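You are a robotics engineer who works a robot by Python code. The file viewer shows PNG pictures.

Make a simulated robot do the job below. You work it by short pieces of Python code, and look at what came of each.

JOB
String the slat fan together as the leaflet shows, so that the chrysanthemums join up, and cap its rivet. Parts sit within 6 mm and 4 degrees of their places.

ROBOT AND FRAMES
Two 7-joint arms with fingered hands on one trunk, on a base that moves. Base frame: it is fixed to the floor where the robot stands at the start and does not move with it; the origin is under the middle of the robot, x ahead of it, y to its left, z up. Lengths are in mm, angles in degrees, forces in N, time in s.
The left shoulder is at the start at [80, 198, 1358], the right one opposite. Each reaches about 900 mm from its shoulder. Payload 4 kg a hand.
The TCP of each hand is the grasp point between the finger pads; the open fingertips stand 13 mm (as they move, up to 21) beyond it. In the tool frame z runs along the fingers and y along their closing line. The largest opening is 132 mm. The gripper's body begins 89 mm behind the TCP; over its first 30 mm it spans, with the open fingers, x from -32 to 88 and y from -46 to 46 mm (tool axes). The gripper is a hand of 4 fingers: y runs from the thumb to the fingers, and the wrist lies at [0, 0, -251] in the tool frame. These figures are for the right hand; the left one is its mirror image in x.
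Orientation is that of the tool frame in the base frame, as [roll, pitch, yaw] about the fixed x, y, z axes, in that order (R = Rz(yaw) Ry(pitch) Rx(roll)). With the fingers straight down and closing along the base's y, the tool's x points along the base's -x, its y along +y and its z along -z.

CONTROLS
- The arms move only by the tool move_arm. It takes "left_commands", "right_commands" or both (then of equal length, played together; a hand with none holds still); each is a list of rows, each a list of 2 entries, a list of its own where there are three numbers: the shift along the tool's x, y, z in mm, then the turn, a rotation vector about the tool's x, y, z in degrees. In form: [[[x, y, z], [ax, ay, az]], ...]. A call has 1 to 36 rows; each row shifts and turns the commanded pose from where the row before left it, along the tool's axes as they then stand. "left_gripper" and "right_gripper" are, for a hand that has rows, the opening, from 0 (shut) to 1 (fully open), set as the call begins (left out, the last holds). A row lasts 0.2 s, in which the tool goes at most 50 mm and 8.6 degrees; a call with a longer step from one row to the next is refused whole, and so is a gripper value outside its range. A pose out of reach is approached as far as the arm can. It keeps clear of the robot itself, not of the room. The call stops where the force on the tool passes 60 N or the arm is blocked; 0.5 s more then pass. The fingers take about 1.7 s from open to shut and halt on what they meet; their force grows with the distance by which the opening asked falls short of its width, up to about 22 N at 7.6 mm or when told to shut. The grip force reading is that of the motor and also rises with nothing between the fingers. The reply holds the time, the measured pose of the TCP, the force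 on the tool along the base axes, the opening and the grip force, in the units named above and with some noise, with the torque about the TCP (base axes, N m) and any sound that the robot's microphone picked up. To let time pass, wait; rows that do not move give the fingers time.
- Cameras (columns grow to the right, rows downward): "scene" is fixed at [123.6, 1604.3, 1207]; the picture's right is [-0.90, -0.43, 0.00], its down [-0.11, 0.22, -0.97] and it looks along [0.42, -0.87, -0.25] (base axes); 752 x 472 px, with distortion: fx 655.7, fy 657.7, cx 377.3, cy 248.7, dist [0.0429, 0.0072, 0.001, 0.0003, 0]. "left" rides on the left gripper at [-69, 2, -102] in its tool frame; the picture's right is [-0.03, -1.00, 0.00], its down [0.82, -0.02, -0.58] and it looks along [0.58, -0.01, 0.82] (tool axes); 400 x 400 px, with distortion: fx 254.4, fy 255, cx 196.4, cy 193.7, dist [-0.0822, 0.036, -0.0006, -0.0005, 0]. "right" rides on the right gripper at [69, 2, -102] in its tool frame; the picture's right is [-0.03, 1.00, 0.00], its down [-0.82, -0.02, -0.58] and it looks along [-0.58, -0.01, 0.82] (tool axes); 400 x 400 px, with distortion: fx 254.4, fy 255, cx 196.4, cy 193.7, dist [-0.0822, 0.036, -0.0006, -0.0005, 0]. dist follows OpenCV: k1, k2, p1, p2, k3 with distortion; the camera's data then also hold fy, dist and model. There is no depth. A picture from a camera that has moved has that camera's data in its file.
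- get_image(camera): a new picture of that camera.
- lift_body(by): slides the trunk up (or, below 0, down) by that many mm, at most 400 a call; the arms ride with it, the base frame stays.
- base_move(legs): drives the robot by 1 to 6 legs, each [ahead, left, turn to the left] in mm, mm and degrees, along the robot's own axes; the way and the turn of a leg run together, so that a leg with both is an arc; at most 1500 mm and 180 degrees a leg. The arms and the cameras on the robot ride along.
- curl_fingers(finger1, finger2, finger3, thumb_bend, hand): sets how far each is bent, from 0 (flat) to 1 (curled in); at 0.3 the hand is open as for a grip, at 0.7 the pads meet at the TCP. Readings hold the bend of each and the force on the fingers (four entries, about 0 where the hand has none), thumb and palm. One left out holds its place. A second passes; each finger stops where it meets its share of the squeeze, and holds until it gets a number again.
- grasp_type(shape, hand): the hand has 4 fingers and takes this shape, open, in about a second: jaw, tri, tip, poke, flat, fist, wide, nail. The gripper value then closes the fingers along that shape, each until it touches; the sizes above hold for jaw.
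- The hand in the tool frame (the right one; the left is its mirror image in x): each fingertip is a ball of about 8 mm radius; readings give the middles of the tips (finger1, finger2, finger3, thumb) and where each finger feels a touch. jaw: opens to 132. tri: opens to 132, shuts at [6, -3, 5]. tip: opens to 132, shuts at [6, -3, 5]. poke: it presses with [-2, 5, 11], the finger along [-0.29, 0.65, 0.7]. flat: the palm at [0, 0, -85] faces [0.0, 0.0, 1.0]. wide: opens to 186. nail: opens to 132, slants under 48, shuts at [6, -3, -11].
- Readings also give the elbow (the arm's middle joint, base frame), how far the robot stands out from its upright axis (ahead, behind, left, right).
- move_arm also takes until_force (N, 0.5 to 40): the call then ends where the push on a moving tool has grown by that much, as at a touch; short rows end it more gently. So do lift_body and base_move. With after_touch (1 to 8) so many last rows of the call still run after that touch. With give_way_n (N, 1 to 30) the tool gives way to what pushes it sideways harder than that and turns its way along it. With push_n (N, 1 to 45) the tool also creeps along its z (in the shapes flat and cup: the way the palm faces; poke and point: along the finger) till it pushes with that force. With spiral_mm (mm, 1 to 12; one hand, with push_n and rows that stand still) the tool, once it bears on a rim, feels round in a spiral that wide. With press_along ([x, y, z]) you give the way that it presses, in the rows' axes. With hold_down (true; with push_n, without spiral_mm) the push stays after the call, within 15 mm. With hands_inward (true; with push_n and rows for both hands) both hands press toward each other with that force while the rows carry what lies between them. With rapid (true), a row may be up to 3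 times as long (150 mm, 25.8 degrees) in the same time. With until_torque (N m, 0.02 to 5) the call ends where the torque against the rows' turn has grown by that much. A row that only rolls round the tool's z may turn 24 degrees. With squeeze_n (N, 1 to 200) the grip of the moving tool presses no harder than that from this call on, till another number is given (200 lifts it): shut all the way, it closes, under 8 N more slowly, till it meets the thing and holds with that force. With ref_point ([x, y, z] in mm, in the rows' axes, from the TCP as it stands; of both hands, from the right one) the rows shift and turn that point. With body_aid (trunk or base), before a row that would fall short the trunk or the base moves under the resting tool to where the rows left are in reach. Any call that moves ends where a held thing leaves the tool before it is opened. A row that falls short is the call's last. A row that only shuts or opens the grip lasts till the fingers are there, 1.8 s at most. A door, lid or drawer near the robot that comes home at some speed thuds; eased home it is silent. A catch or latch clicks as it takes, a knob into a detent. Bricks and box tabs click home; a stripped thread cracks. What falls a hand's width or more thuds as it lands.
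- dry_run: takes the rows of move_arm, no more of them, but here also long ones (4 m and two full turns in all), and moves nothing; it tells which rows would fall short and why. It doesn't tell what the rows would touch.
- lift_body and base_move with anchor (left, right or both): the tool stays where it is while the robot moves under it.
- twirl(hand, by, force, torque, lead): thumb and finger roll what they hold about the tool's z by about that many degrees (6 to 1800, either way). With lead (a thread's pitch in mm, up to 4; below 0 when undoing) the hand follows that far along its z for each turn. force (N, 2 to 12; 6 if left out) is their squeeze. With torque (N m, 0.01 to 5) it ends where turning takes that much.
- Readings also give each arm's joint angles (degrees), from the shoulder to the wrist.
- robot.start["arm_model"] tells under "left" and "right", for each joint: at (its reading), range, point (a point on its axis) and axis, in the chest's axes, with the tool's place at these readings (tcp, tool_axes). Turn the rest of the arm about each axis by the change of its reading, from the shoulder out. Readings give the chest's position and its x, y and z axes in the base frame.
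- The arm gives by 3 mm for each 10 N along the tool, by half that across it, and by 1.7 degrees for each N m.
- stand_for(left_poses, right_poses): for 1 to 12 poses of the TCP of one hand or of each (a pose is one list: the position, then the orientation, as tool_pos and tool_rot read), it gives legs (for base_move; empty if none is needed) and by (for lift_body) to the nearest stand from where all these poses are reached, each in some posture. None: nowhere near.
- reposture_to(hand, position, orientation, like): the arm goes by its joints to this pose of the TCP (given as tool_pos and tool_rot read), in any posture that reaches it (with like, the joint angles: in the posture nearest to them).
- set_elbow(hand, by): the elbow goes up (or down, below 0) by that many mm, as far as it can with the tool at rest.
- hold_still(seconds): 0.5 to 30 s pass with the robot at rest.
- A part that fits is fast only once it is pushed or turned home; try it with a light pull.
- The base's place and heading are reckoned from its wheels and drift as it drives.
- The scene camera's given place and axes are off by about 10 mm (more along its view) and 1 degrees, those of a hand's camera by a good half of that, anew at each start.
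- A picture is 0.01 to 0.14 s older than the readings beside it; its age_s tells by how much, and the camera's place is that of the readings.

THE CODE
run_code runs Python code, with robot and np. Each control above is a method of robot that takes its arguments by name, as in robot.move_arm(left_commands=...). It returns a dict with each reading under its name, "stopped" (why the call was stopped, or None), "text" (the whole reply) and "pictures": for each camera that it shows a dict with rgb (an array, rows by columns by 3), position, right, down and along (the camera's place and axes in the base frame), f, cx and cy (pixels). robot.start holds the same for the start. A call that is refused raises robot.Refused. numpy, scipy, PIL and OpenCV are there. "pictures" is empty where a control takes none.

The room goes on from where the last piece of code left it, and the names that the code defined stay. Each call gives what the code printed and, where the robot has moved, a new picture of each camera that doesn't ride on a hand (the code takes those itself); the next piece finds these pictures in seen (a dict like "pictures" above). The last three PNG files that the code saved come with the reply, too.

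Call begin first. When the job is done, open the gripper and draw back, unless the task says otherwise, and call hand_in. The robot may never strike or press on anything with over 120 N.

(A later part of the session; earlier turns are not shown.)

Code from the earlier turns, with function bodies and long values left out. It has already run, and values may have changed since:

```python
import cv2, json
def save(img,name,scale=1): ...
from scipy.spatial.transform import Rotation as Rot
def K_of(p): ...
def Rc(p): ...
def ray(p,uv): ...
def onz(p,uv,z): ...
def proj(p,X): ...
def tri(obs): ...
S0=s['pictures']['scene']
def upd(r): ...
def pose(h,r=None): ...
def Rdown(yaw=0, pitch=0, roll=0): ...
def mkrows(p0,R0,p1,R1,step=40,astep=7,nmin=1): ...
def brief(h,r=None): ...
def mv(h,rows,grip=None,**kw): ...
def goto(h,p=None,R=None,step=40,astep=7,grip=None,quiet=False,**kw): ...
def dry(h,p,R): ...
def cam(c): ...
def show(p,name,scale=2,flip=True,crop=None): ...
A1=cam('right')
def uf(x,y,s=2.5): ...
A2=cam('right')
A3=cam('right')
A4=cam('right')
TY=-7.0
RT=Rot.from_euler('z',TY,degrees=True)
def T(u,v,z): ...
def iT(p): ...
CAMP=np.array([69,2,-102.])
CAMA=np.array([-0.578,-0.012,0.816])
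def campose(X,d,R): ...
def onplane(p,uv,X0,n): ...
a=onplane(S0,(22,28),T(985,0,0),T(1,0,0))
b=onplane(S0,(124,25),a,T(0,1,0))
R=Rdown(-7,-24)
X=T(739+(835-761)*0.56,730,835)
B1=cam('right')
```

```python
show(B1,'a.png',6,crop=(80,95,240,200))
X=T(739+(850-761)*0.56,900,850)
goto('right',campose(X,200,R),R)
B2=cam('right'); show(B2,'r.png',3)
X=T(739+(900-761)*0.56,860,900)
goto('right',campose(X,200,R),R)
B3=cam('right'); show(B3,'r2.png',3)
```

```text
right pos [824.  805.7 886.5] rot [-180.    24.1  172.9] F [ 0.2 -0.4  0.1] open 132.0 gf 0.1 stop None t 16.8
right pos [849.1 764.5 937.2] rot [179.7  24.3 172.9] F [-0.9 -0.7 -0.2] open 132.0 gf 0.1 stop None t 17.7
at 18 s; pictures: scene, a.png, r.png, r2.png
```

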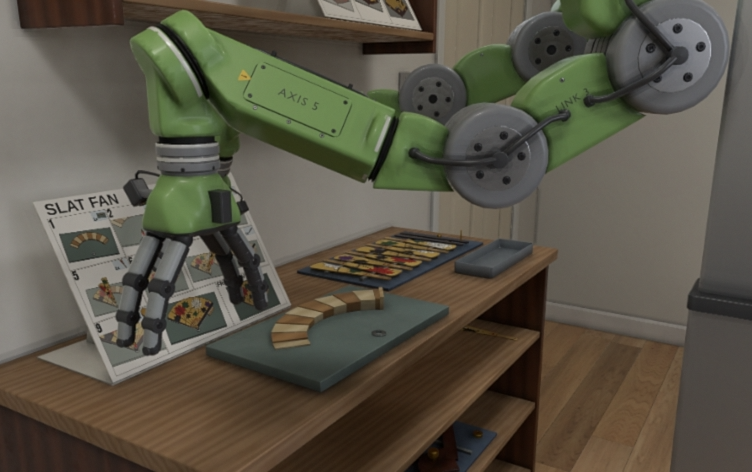

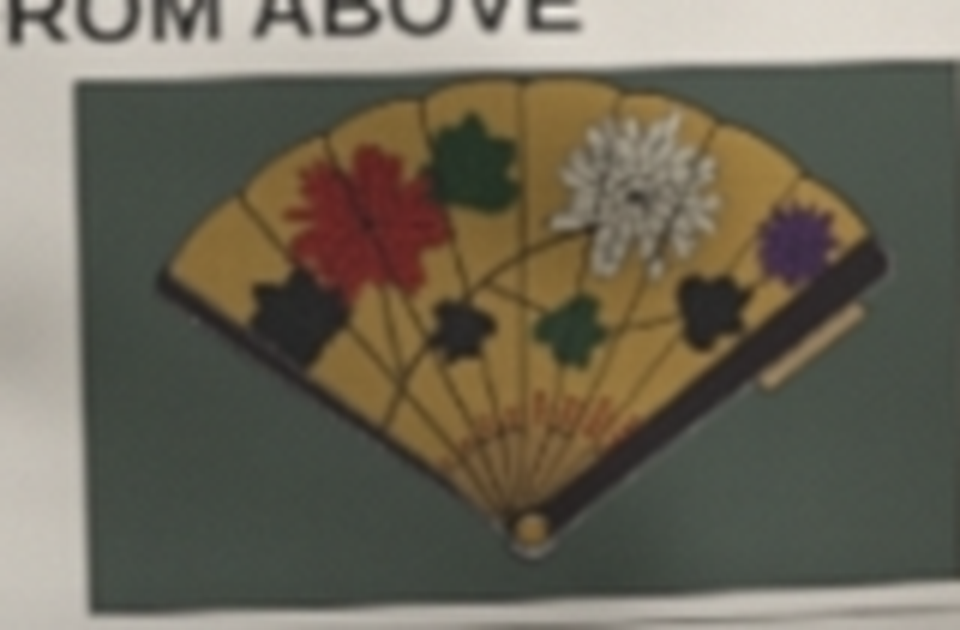

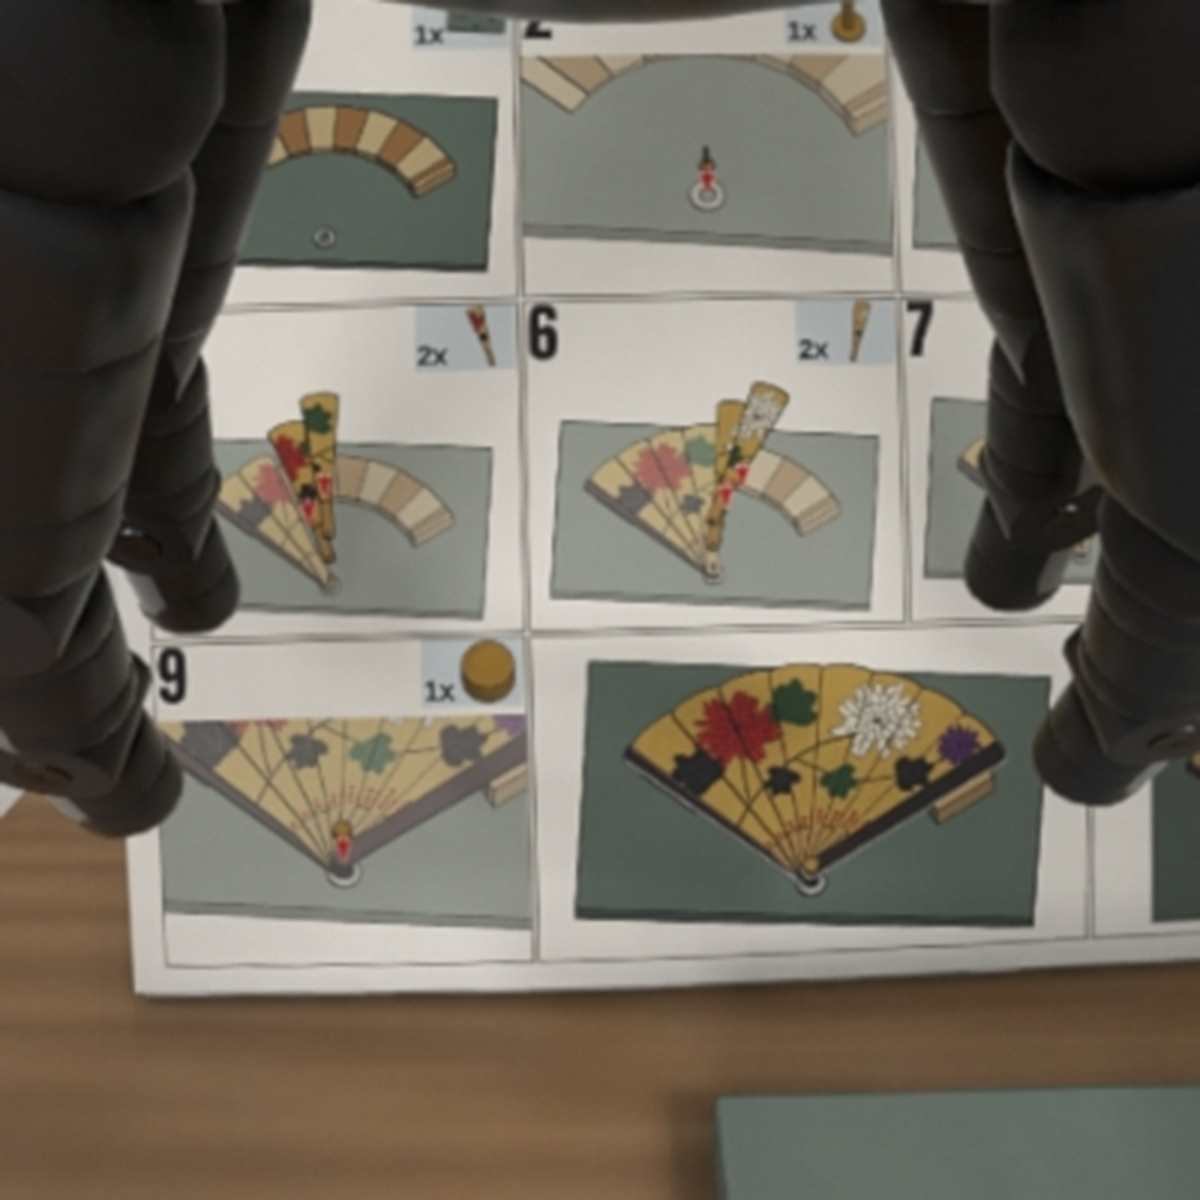

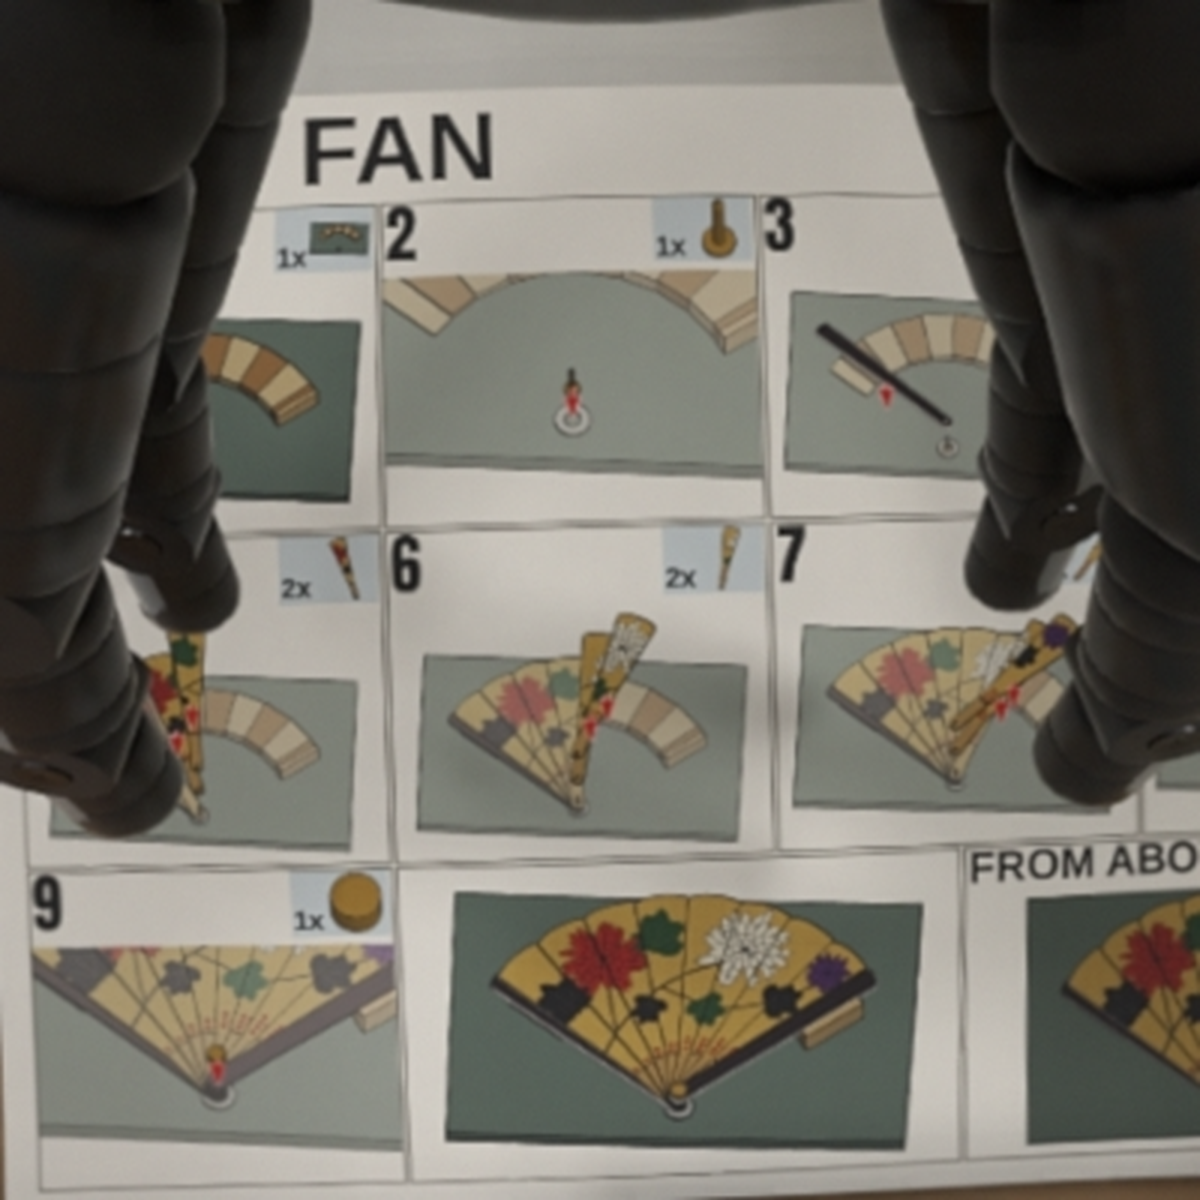

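```python
goto('right',T(600,760,930),Rdown(-7,0))
for i in range(5):
    p=cam('right'); print(np.array(p['position']),np.array(p['along'])*100,np.array(p['right'])*100,p['age_s'])
for i in range(5):
    r=upd(robot.hold_still(seconds=0.5)); brief('right')
print(r['text'])
show(p,'r.png',2.5)
```

```text
right pos [687.1 677.9 929. ] rot [-179.9    0.2  173.2] F [ 0.3  0.2 -0.6] open 132.0 gf 0.1 stop None t 19.8
[ 618.3  687.8 1032.5] [ 57.45  -8.46 -81.41] [14.07 99.01 -0.34] 0.023
[ 618.3  687.8 1032.5] [ 57.45  -8.46 -81.41] [14.07 99.01 -0.34] 0.023
[ 618.3  687.8 1032.5] [ 57.45  -8.46 -81.41] [14.07 99.01 -0.34] 0.023
[ 618.3  687.8 1032.5] [ 57.45  -8.46 -81.41] [14.07 99.01 -0.34] 0.023
[ 618.3  687.8 1032.5] [ 57.45  -8.46 -81.41] [14.07 99.01 -0.34] 0.023
right pos [687.4 678.1 928.9] rot [-179.9    0.2  173.2] F [ 0.  -0.7  0. ] open 132.0 gf 0.0 stop None t 20.3
right pos [687.5 678.1 928.9] rot [-179.9    0.2  173.2] F [-0.3  0.5  0.3] open 132.0 gf 0.0 stop None t 20.8
right pos [687.4 678.1 928.9] rot [-179.9    0.2  173.2] F [ 0.1 -0.1 -0.2] open 132.0 gf 0.0 stop None t 21.3
right pos [687.4 678.1 928.9] rot [-179.9    0.2  173.2] F [ 0.5 -0.4  1. ] open 132.0 gf 0.0 stop None t 21.9
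right pos [687.4 678.1 928.9] rot [-179.9    0.2  173.2] F [-0.4 -0.4  0.1] open 132.0 gf 0.0 stop None t 22.4
time: 22.4
left_tool_pos: [559.0, 1087.9, 970.2]
left_tool_rot: [179.9, -0.2, 172.3]
left_wrist_force: [-0.2, 0.3, 0.3]
left_mean force: [-0.02, 0.27, 0.29]
left_torque: [0.01, -0.02, -0.02]
left_opening: 132.0
left_gripper_force: 0.1
left_shape: jaw
left_bend: [0.3, 0.3, 0.3, 0.3]
left_finger forces: [0.0, 0.0, 0.0, 0.1, 0.0, 0.0]
left_fingertips: [[-18.0, 74.0, 5.8], [18.0, 73.4, 4.8], [18.4, -73.2, 5.0], [-17.6, -74.4, 5.7]]
left_joint angles: [32.2, -37.3, 82.8, 66.4, 58.5, -146.0, 116.3]
left_elbow: [287.2, 963.9, 1143.8]
right_tool_pos: [687.4, 678.1, 928.9]
right_tool_rot: [-179.9, 0.2, 173.2]
right_wrist_force: [-0.4, -0.4, 0.1]
right_mean force: [0.14, 0.03, 0.22]
right_torque: [0.01, -0.02, -0.02]
right_opening: 132.0
right_gripper_force: 0.0
right_shape: jaw
right_bend: [0.3, 0.3, 0.3, 0.3]
right_finger forces: [0.0, 0.0, 0.0, 0.0, 0.1, 0.0]
right_fingertips: [[18.0, 74.1, 5.1], [-18.0, 73.8, 5.2], [-18.3, -74.0, 5.7], [17.9, -73.6, 5.4]]
right_joint angles: [-21.9, 16.8, 33.9, 56.0, 129.2, 135.3, 60.4]
right_elbow: [389.3, 602.8, 1130.0]
trunk travel left (down, up): [-778.0, 62.0]
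robot x, y, heading: [142.5, 758.3, -7.6]
stands out: [607.0, 275.0, 463.0, 285.0]
chest position: [145.7, 760.3, 1368.5]
chest axes: [[0.9914, -0.131, -0.002], [0.131, 0.9914, -0.0009], [0.0021, 0.0006, 1.0]]
at 22 s; pictures: scene, r.png
```

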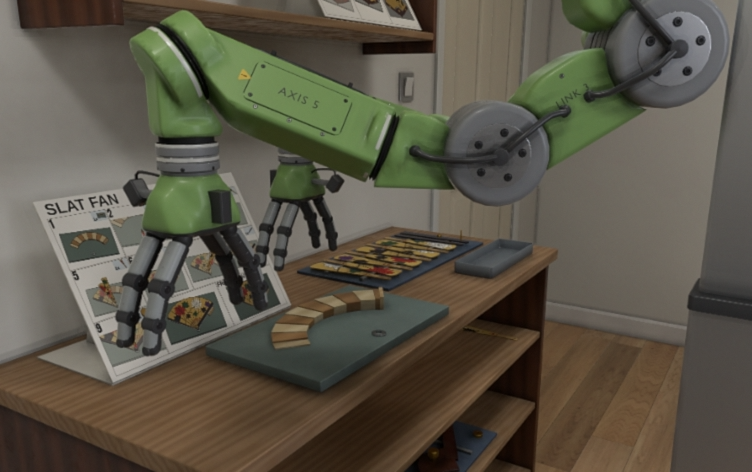

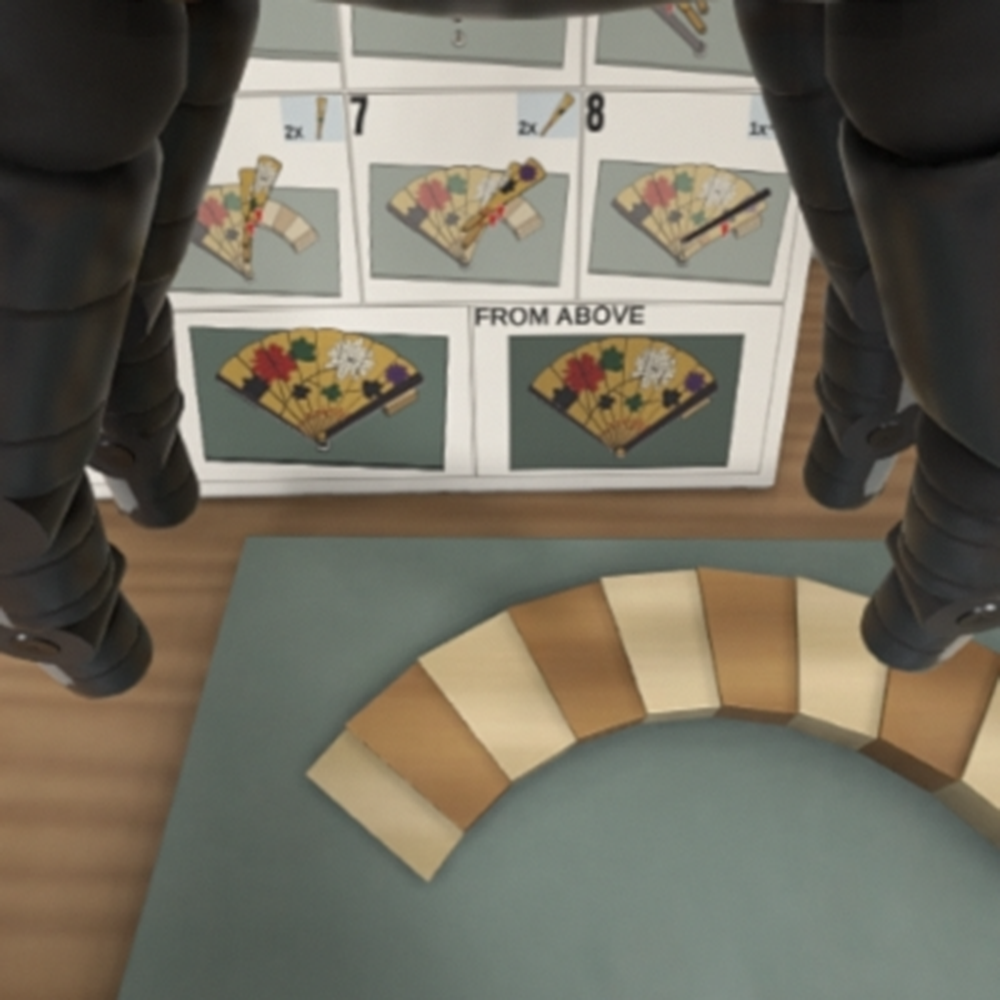

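```python
def snap(h='right',n=1):
    r=upd(robot.hold_still(seconds=0.5))
    ps=[cam(h) for i in range(n)]
    p=dict(ps[-1])
    if n>1: p['rgb']=np.mean([q['rgb'].astype(float) for q in ps],0).round().astype(np.uint8)
    p['tp'],p['tR']=pose(h); p['hand']=h; p['tips']=np.array(r[h+'_fingertips']); p['base']=r['robot x, y, heading']
    return p
CAL=[]
X=T(750,760,790)
for (yaw,pit,rol,d) in [(0,0,0,270),(-25,-5,0,290),(-45,-10,10,300),(-20,-20,-15,260),(0,-25,0,240),(25,-15,15,280),(45,-10,-10,300),(25,0,0,300),(0,10,0,290),(0,-5,25,300),(0,-5,-25,300)]:
    R=Rdown(-7+yaw,pit,rol); p=campose(X,d,R)
    t=dry('right',p,R)
    tips=[iT(p+R.apply(q)) for q in [(18,74,5),(-18,74,5),(18,-74,5),(-18,-74,5)]]
    clr=min(min(q[2]-810,(739+(q[2]-761)*0.56-q[0])*0.87) for q in tips)
    print(yaw,pit,rol,iT(p),round(clr),t[:60].split('\n')[0])
    if t.startswith('every') and clr>35:
        goto('right',p,R,quiet=True); CAL.append(snap())
print(len(CAL))
save(np.vstack([np.hstack([c['rgb'][::-1,::-1] for c in (CAL+CAL)[i:i+4]]) for i in (0,4,8)]),'a.png')
```

```text
0 0 0 [662.94 761.24 908.32] 93 every row is in reach
-25 -5 0 [650.95 807.82 915.53] 99 every row is in reach
-45 -10 10 [643.58 833.58 910.64] 80 every row is in reach
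-20 -20 -15 [654.24 826.34 861.92] 23 every row is in reach
0 -25 0 [647.15 760.88 845.58] 23 every row is in reach
25 -15 15 [653.26 680.22 884.32] 46 every row is in reach
45 -10 -10 [641.42 688.71 910.09] 79 every row is in reach
25 0 0 [654.71 717.33 932.8 ] 113 every row is in reach
0 10 0 [676.26 761.48 939.72] 122 every row is in reach
0 -5 25 [634.66 701.1  910.5 ] 63 every row is in reach
0 -5 -25 [634.78 821.8  909.16] 62 every row is in reach
9
at 44 s; pictures: scene, a.png
```

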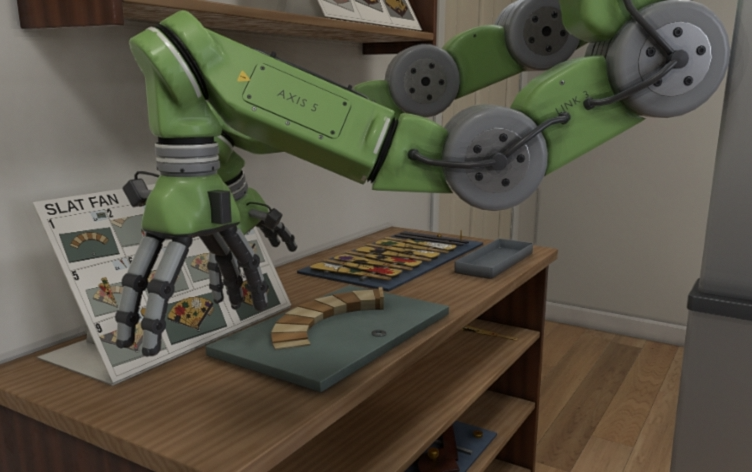

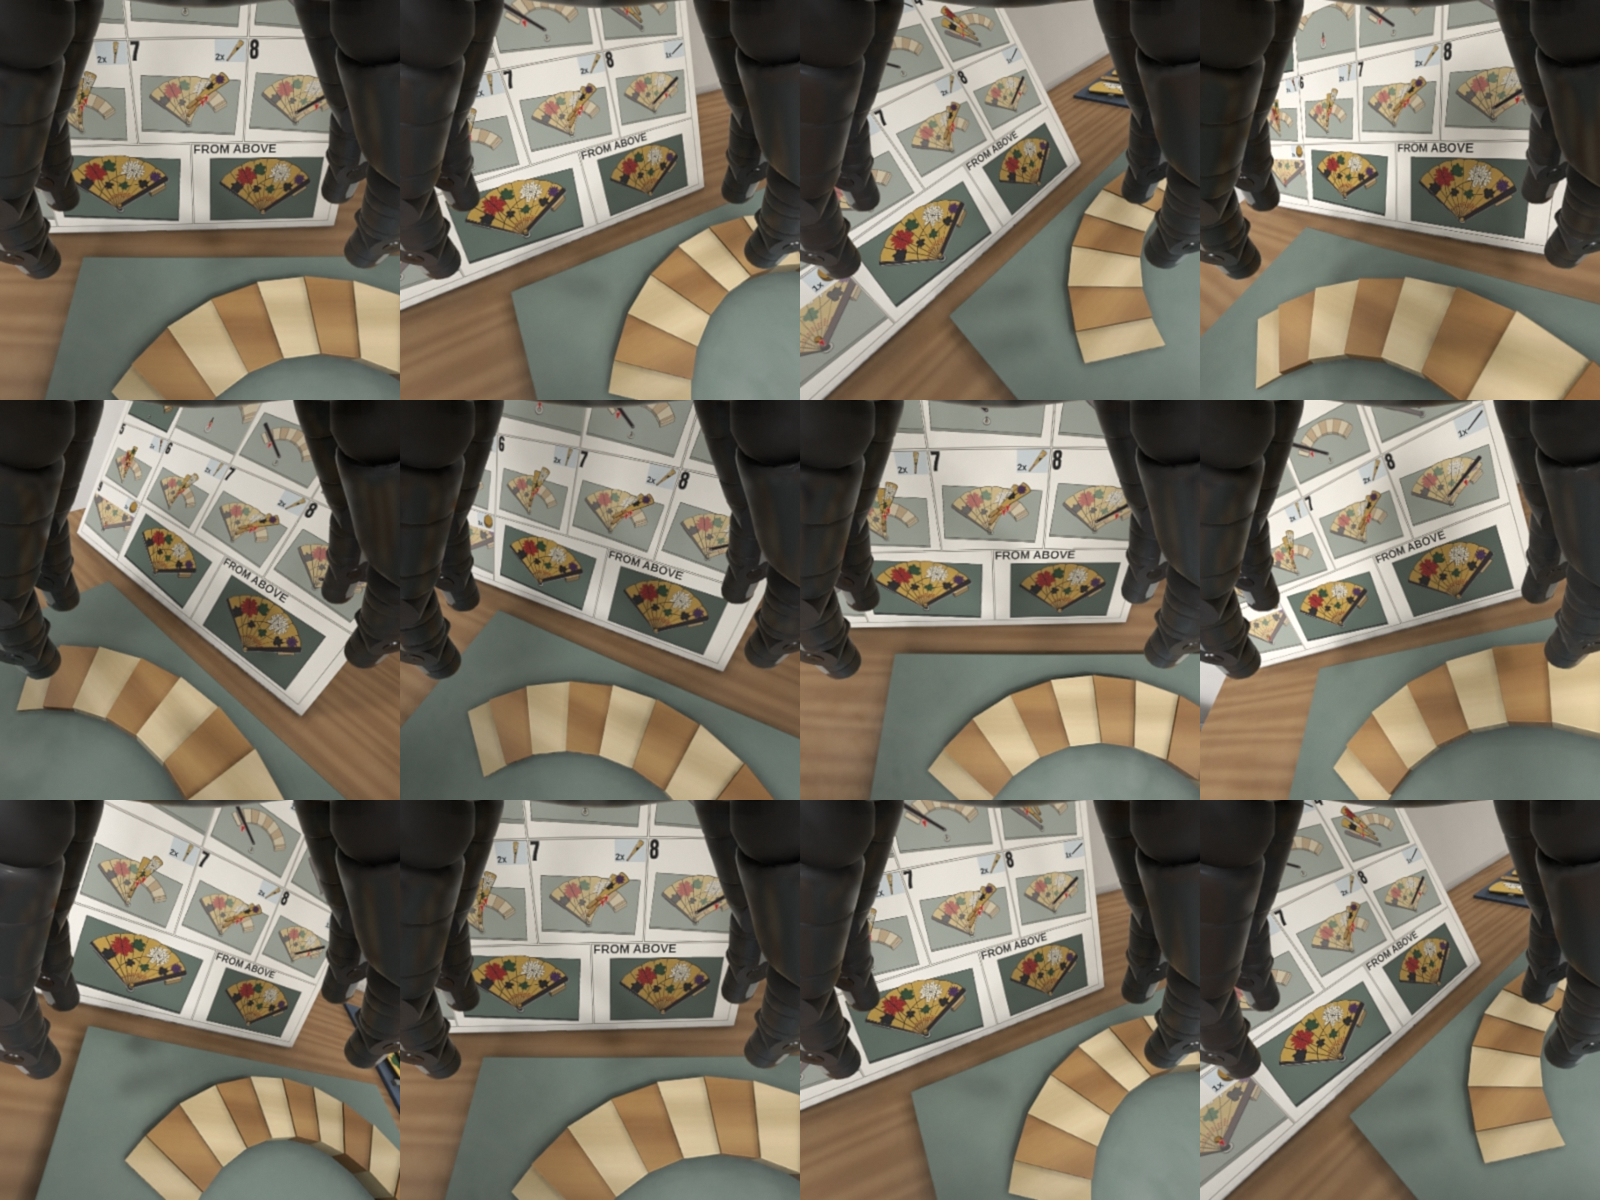

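```python
from scipy.optimize import least_squares
from scipy import ndimage as ndi
def rect(p,O,ex,ey,W,H,res,mask=None):
    gx,gy=np.meshgrid(np.arange(W)*res,np.arange(H)*res)
    X=np.array(O)+gx[...,None]*np.array(ex)+gy[...,None]*np.array(ey)
    c=(X.reshape(-1,3)-np.array(p['position']))@Rc(p)
    x=c[:,0]/c[:,2];y=c[:,1]/c[:,2];r2=x*x+y*y;k1,k2,p1,p2,k3=p['dist']
    f=1+k1*r2+k2*r2*r2
    xd=x*f+2*p1*x*y+p2*(r2+2*x*x);yd=y*f+p1*(r2+2*y*y)+2*p2*x*y
    mx=(p['f']*xd+p['cx']);my=(p['fy']*yd+p['cy'])
    bad=(c[:,2]<1)|(r2>2.0);mx[bad]=-10;my[bad]=-10
    mx=mx.reshape(H,W).astype(np.float32);my=my.reshape(H,W).astype(np.float32)
    im=cv2.remap(p['rgb'],mx,my,cv2.INTER_CUBIC)
    if mask is None: return im
    return im,cv2.remap(mask,mx,my,cv2.INTER_NEAREST)
mx=np.max([c['rgb'].astype(float).mean(2) for c in CAL+[A1,A2,A3,A4]],0)
MASK=(ndi.binary_erosion(ndi.binary_opening(mx>75,iterations=3),iterations=5)).astype(np.uint8)
ey=-T(0.56,0,1)/np.hypot(.56,1);ex=T(0,-1,0);O=T(739,1031,761)-ey*290;res=0.5
views=CAL+[A3,A4,B1,B2,B3]
RI=[rect(p,O,ex,ey,860,600,res,MASK) for p in views]
G=[cv2.cvtColor(a,cv2.COLOR_RGB2GRAY).astype(np.float32) for a,m in RI]
tracks=[]
used=np.zeros(G[0].shape,np.uint8)
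for ref in (0,10,11,12):
    m=ndi.binary_erosion(RI[ref][1],iterations=22).astype(np.uint8)*(1-used)
    m[560:]=0;m[:, 830:]=0
    pts=cv2.goodFeaturesToTrack(cv2.GaussianBlur(G[ref],(0,0),2),80,0.04,22,mask=m,blockSize=15)
    if pts is None: continue
    for x,y in pts.reshape(-1,2).astype(int):
        w=18;sr=14
        if min(x,y)<w+sr or x>860-w-sr-1 or y>600-w-sr-1: continue
        tp=G[ref][y-w:y+w+1,x-w:x+w+1];tr=[]
        for i,g in enumerate(G):
            if not RI[i][1][y-w-4:y+w+5,x-w-4:x+w+5].all(): continue
            c=cv2.matchTemplate(g[y-w-sr:y+w+sr+1,x-w-sr:x+w+sr+1],tp,cv2.TM_CCOEFF_NORMED)
            j,k=np.unravel_index(c.argmax(),c.shape)
            if c.max()<0.88 or j in(0,2*sr) or k in (0,2*sr): continue
            dx=0.5*(c[j,k-1]-c[j,k+1])/(c[j,k-1]-2*c[j,k]+c[j,k+1]);dy=0.5*(c[j-1,k]-c[j+1,k])/(c[j-1,k]-2*c[j,k]+c[j+1,k])
            X=O+ex*(x+k-sr+dx)*res+ey*(y+j-sr+dy)*res
            tr.append((i,proj(views[i],X)[0]))
        if len(tr)>=4: tracks.append((O+ex*x*res+ey*y*res,tr)); cv2.circle(used,(int(x),int(y)),20,1,-1)
print(len(tracks),sum(len(t[1]) for t in tracks))
def corr(p,x):
    q=dict(p);R=Rc(p);R2=R@Rot.from_rotvec(np.radians(x[3:6])).as_matrix()
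    q['position']=np.array(p['position'])+R@x[:3];q['right'],q['down'],q['along']=R2.T
    return q
byview=[[(ti,uv) for ti,(X,tr) in enumerate(tracks) for (i,uv) in tr if i==v] for v in range(len(views))]
def resid(x,ret=False):
    vs=[corr(p,x) for p in views]
    A=np.zeros((len(tracks),3,3));b=np.zeros((len(tracks),3))
    for v,o in zip(vs,byview):
        if not o: continue
        idx=[t for t,_ in o];d=ray(v,[u for _,u in o]);M=np.eye(3)-d[:,:,None]*d[:,None,:]
        A[idx]+=M;b[idx]+=M@v['position']
    X=np.linalg.solve(A,b[...,None])[...,0]
    rr=[(proj(v,X[[t for t,_ in o]])-np.array([u for _,u in o])) for v,o in zip(vs,byview) if o]
    if ret: return rr,X
    return np.concatenate(rr).ravel()
print('before',resid(np.zeros(6)).std())
sol=least_squares(resid,np.zeros(6),loss='soft_l1',f_scale=0.5)
print(sol.x,resid(sol.x).std())
rr,XX=resid(sol.x,True)
for a in rr: print(len(a),a.mean(0),a.std(0))
print(np.sqrt(np.diag(np.linalg.inv(sol.jac.T@sol.jac)))*0.3)
```

```text
157 1488
before 0.8915451894310049
[-0.55  0.28  2.39 -0.41 -0.03  0.12] 0.6541138265325286
87 [-1.18  0.84] [0.23 0.21]
96 [0.02 0.48] [0.11 0.17]
105 [-0.9  -0.95] [0.31 0.45]
129 [-0.16  0.22] [0.2  0.29]
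128 [0.01 0.93] [0.15 0.21]
118 [-0.68 -1.01] [0.12 0.16]
96 [1.08 0.77] [0.35 0.21]
120 [0.59 0.31] [0.15 0.15]
116 [-0.03 -0.43] [0.3  0.22]
99 [0.43 0.19] [0.15 0.21]
144 [-0.16 -0.33] [0.15 0.23]
84 [-0.22 -0.73] [0.28 0.25]
72 [ 0.63 -0.73] [0.25 0.41]
94 [0.07 0.48] [0.24 0.32]
[0.08 0.08 0.06 0.01 0.01 0.01]
at 44 s; pictures: none, as the robot has not moved
```

```python
XC=sol.x.copy()
def snapc(h='right',n=2):
    p=snap(h,n); return corr(p,XC) if h=='right' else p
goto('right',T(600,700,930),Rdown(-7,0),quiet=True)
J=[]
for (X,yaw,pit,rol,d) in [(T(560,680,780),0,30,0,300),(T(480,680,778),0,20,0,190),(T(480,680,778),0,-15,0,210),(T(600,680,785),0,-20,0,260),(T(560,680,780),-50,0,0,290),(T(560,680,780),50,0,0,290)]:
    R=Rdown(-7+yaw,pit,rol); p=campose(X,d,R)
    t=dry('right',p,R)
    tips=[iT(p+R.apply(q)) for q in [(18,74,5),(-18,74,5),(18,-74,5),(-18,-74,5)]]
    clr=min(min(q[2]-790,(739+(q[2]-761)*0.56-q[0])*0.87) for q in tips)
    print(yaw,pit,rol,iT(p),round(clr),t[:200].split('\n')[0])
    if t.startswith('every') and clr>35:
        goto('right',p,R,quiet=True); J.append(snapc())
print(len(J))
save(np.vstack([np.hstack([c['rgb'][::-1,::-1] for c in (J+J)[i:i+3]]) for i in (0,3)]),'a.png',1.5)
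```

```text
0 30 0 [540.99 681.6  955.87] 153 every row is in reach
0 20 0 [459.78 680.28 841.8 ] 41 every row is in reach
0 -15 0 [411.45 680.52 831.44] 32 every row is in reach
0 -20 0 [485.94 681.12 860.72] 60 every row is in reach
-50 0 0 [497.74 756.5  914.64] 120 every row is in reach
50 0 0 [495.47 605.4  914.64] 120 every row is in reach
5
at 58 s; pictures: scene, a.png
```

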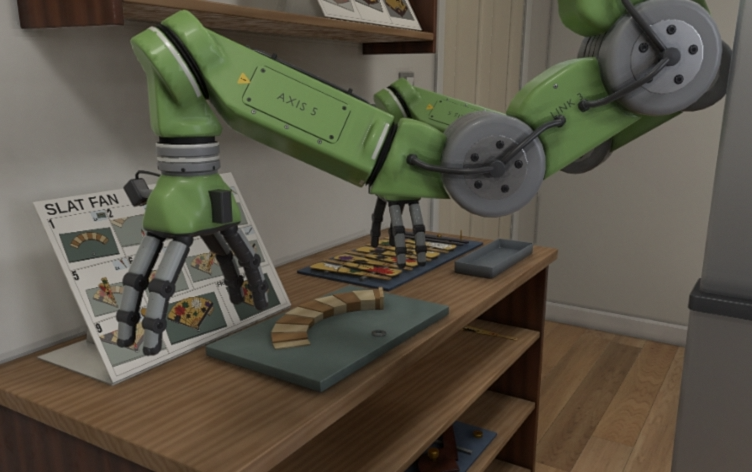

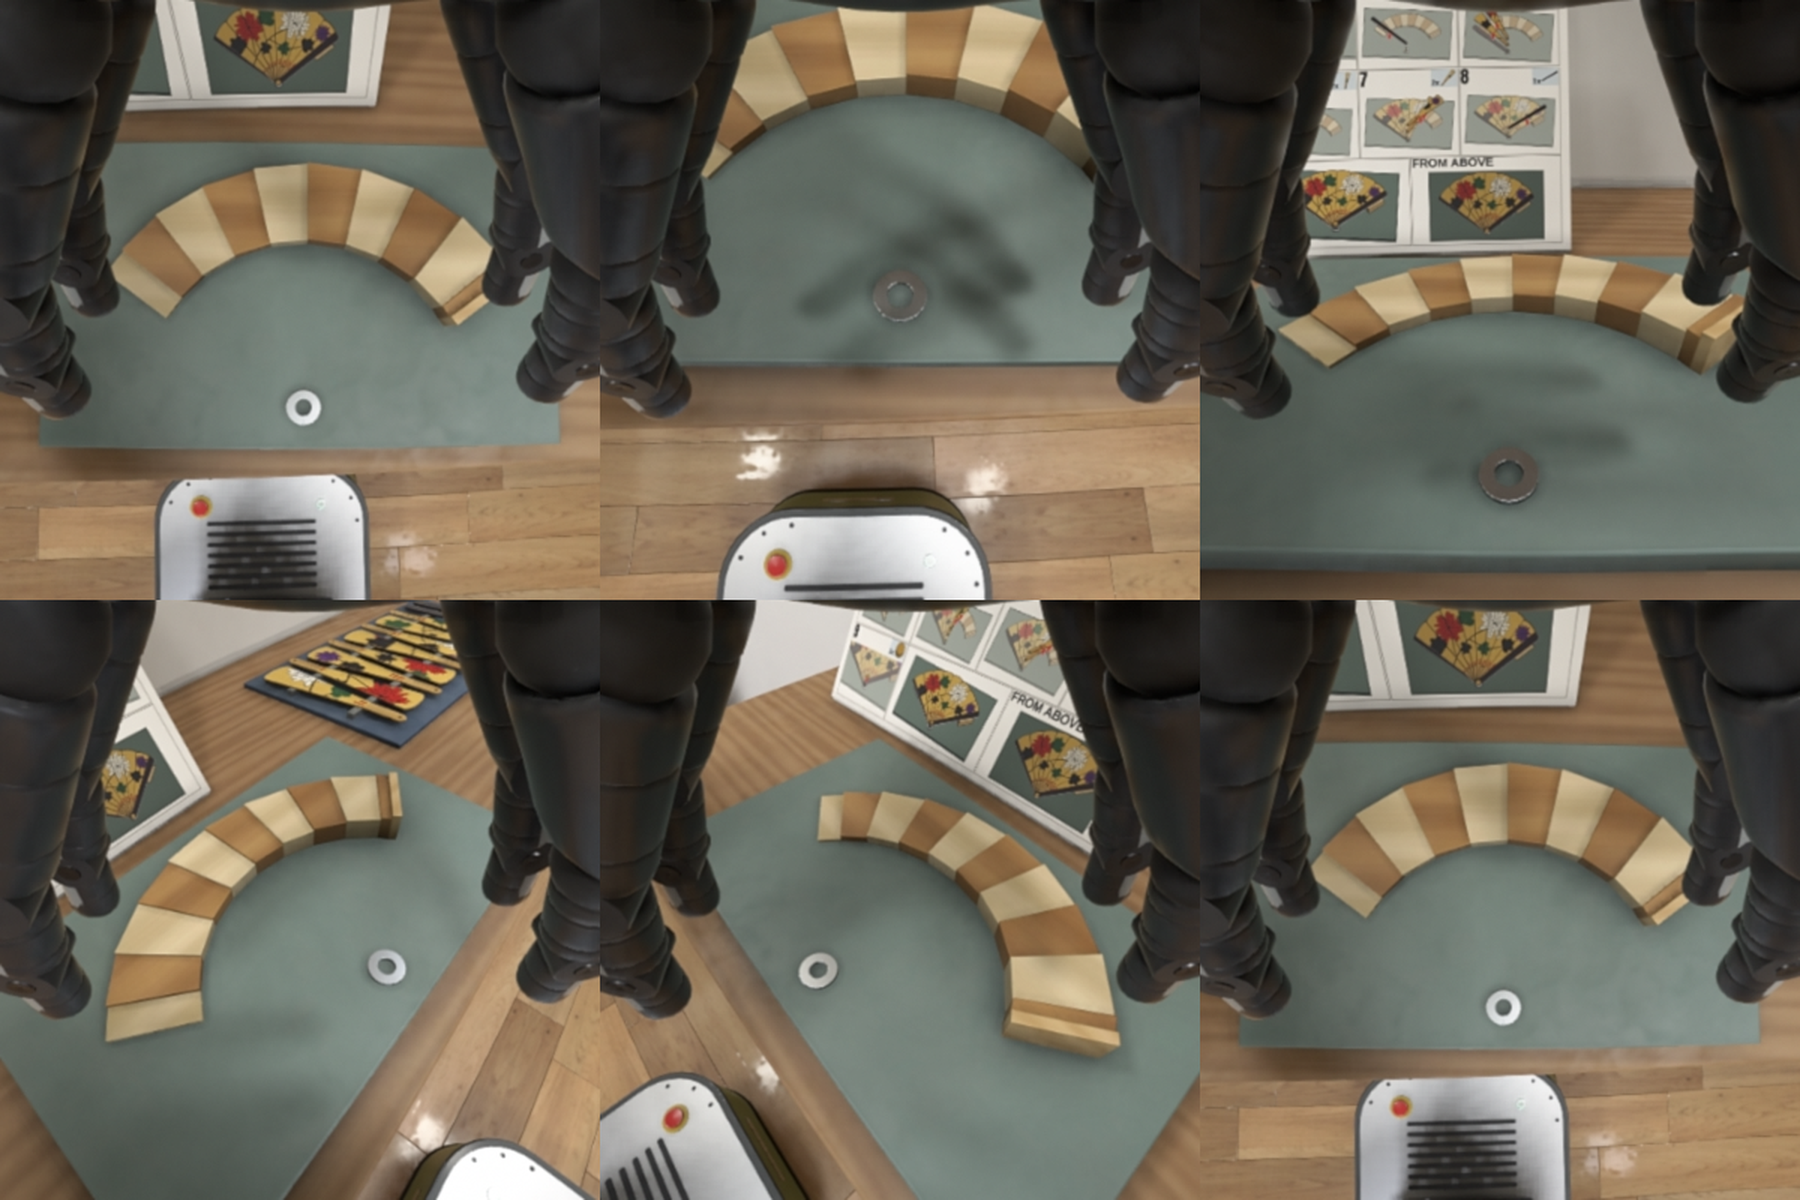

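```python
def m(i,x,y): return (J[i],uf(x-600*(i%3),y-600*(i//3),1.5))
X,e=tri([m(0,303.5,407),m(1,900,295),m(2,1508,473),m(3,387,966),m(4,818,970)]);print(iT(X),np.array(e));SOCK=X
def top(p,c,z,w,h,res,mask=None):
    # view from above, ahead is up
    c=iT(c)
    return rect(p,T(c[0]+h/2,c[1]+w/2,z),T(0,-1,0),T(-1,0,0),int(w/res),int(h/res),res,mask)
ims=[top(p,SOCK,SOCK[2],40,40,0.1) for p in J]
save(np.vstack([np.hstack(ims[:3]),np.hstack(ims[3:]+[ims[0]])]),'a.png')
show(J[2],'b.png',4,crop=(30,140,360,250))
```

```text
[485.08 680.04 782.05] [0.45 0.91 1.3  0.62 0.11]
at 58 s; pictures: a.png, b.png
```

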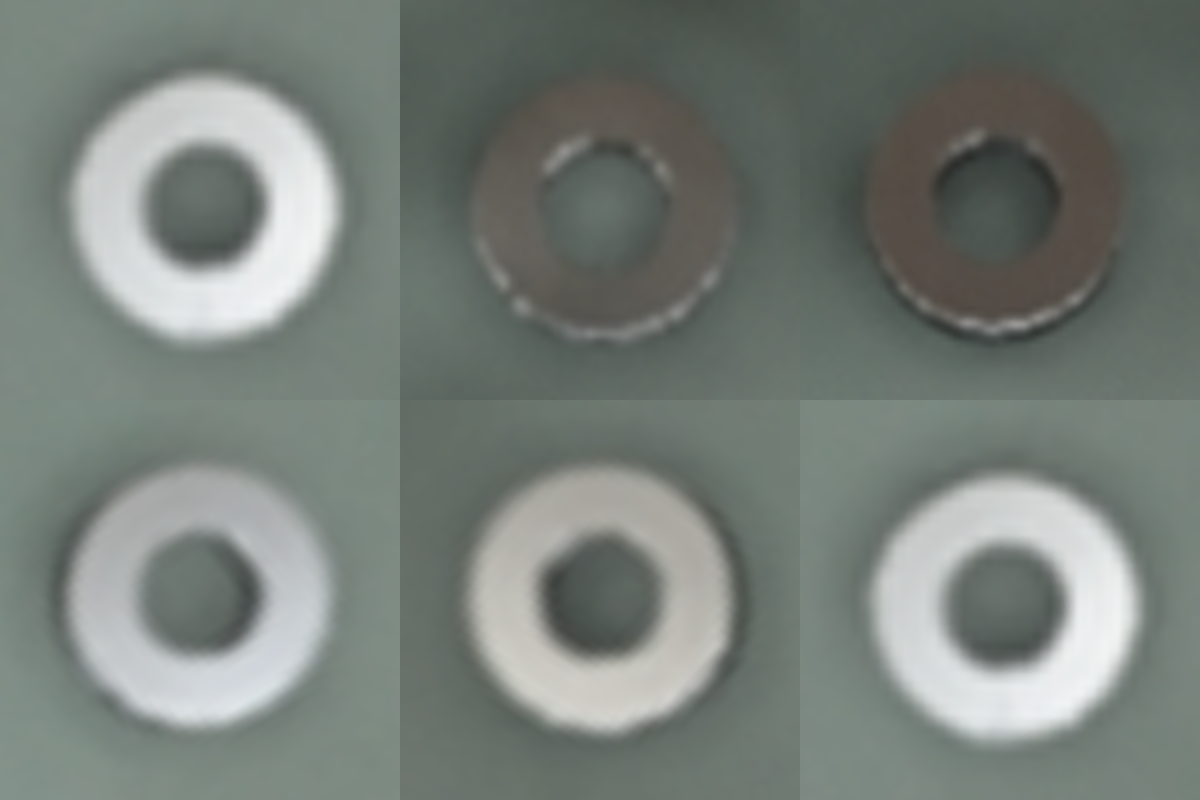

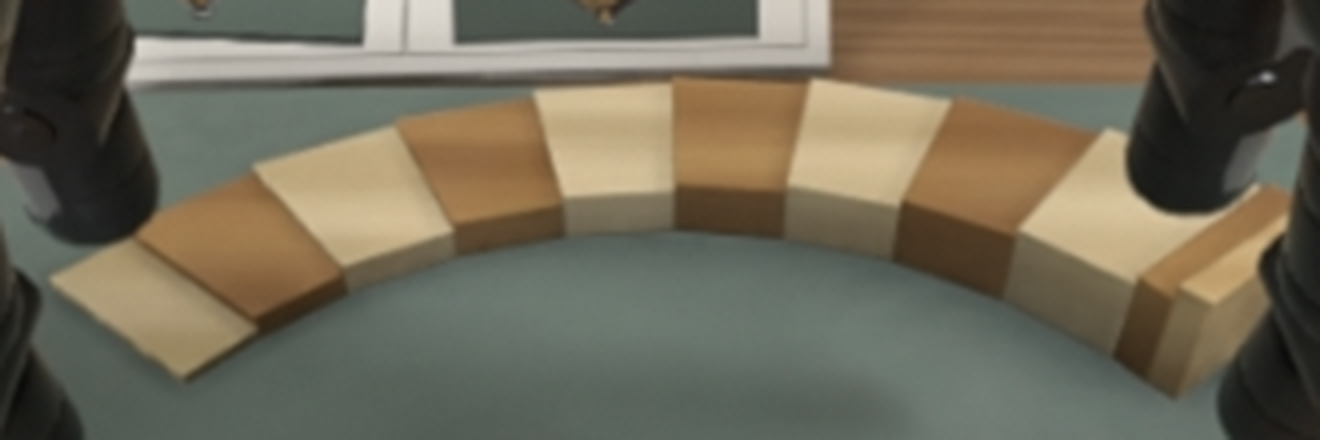

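```python
show(J[0],'a.png',5,crop=(60,170,340,300))
show(J[3],'b.png',5,crop=(120,100,340,300))
show(J[4],'c.png',5,crop=(40,80,270,280))
```

```text
at 58 s; pictures: a.png, b.png, c.png
```

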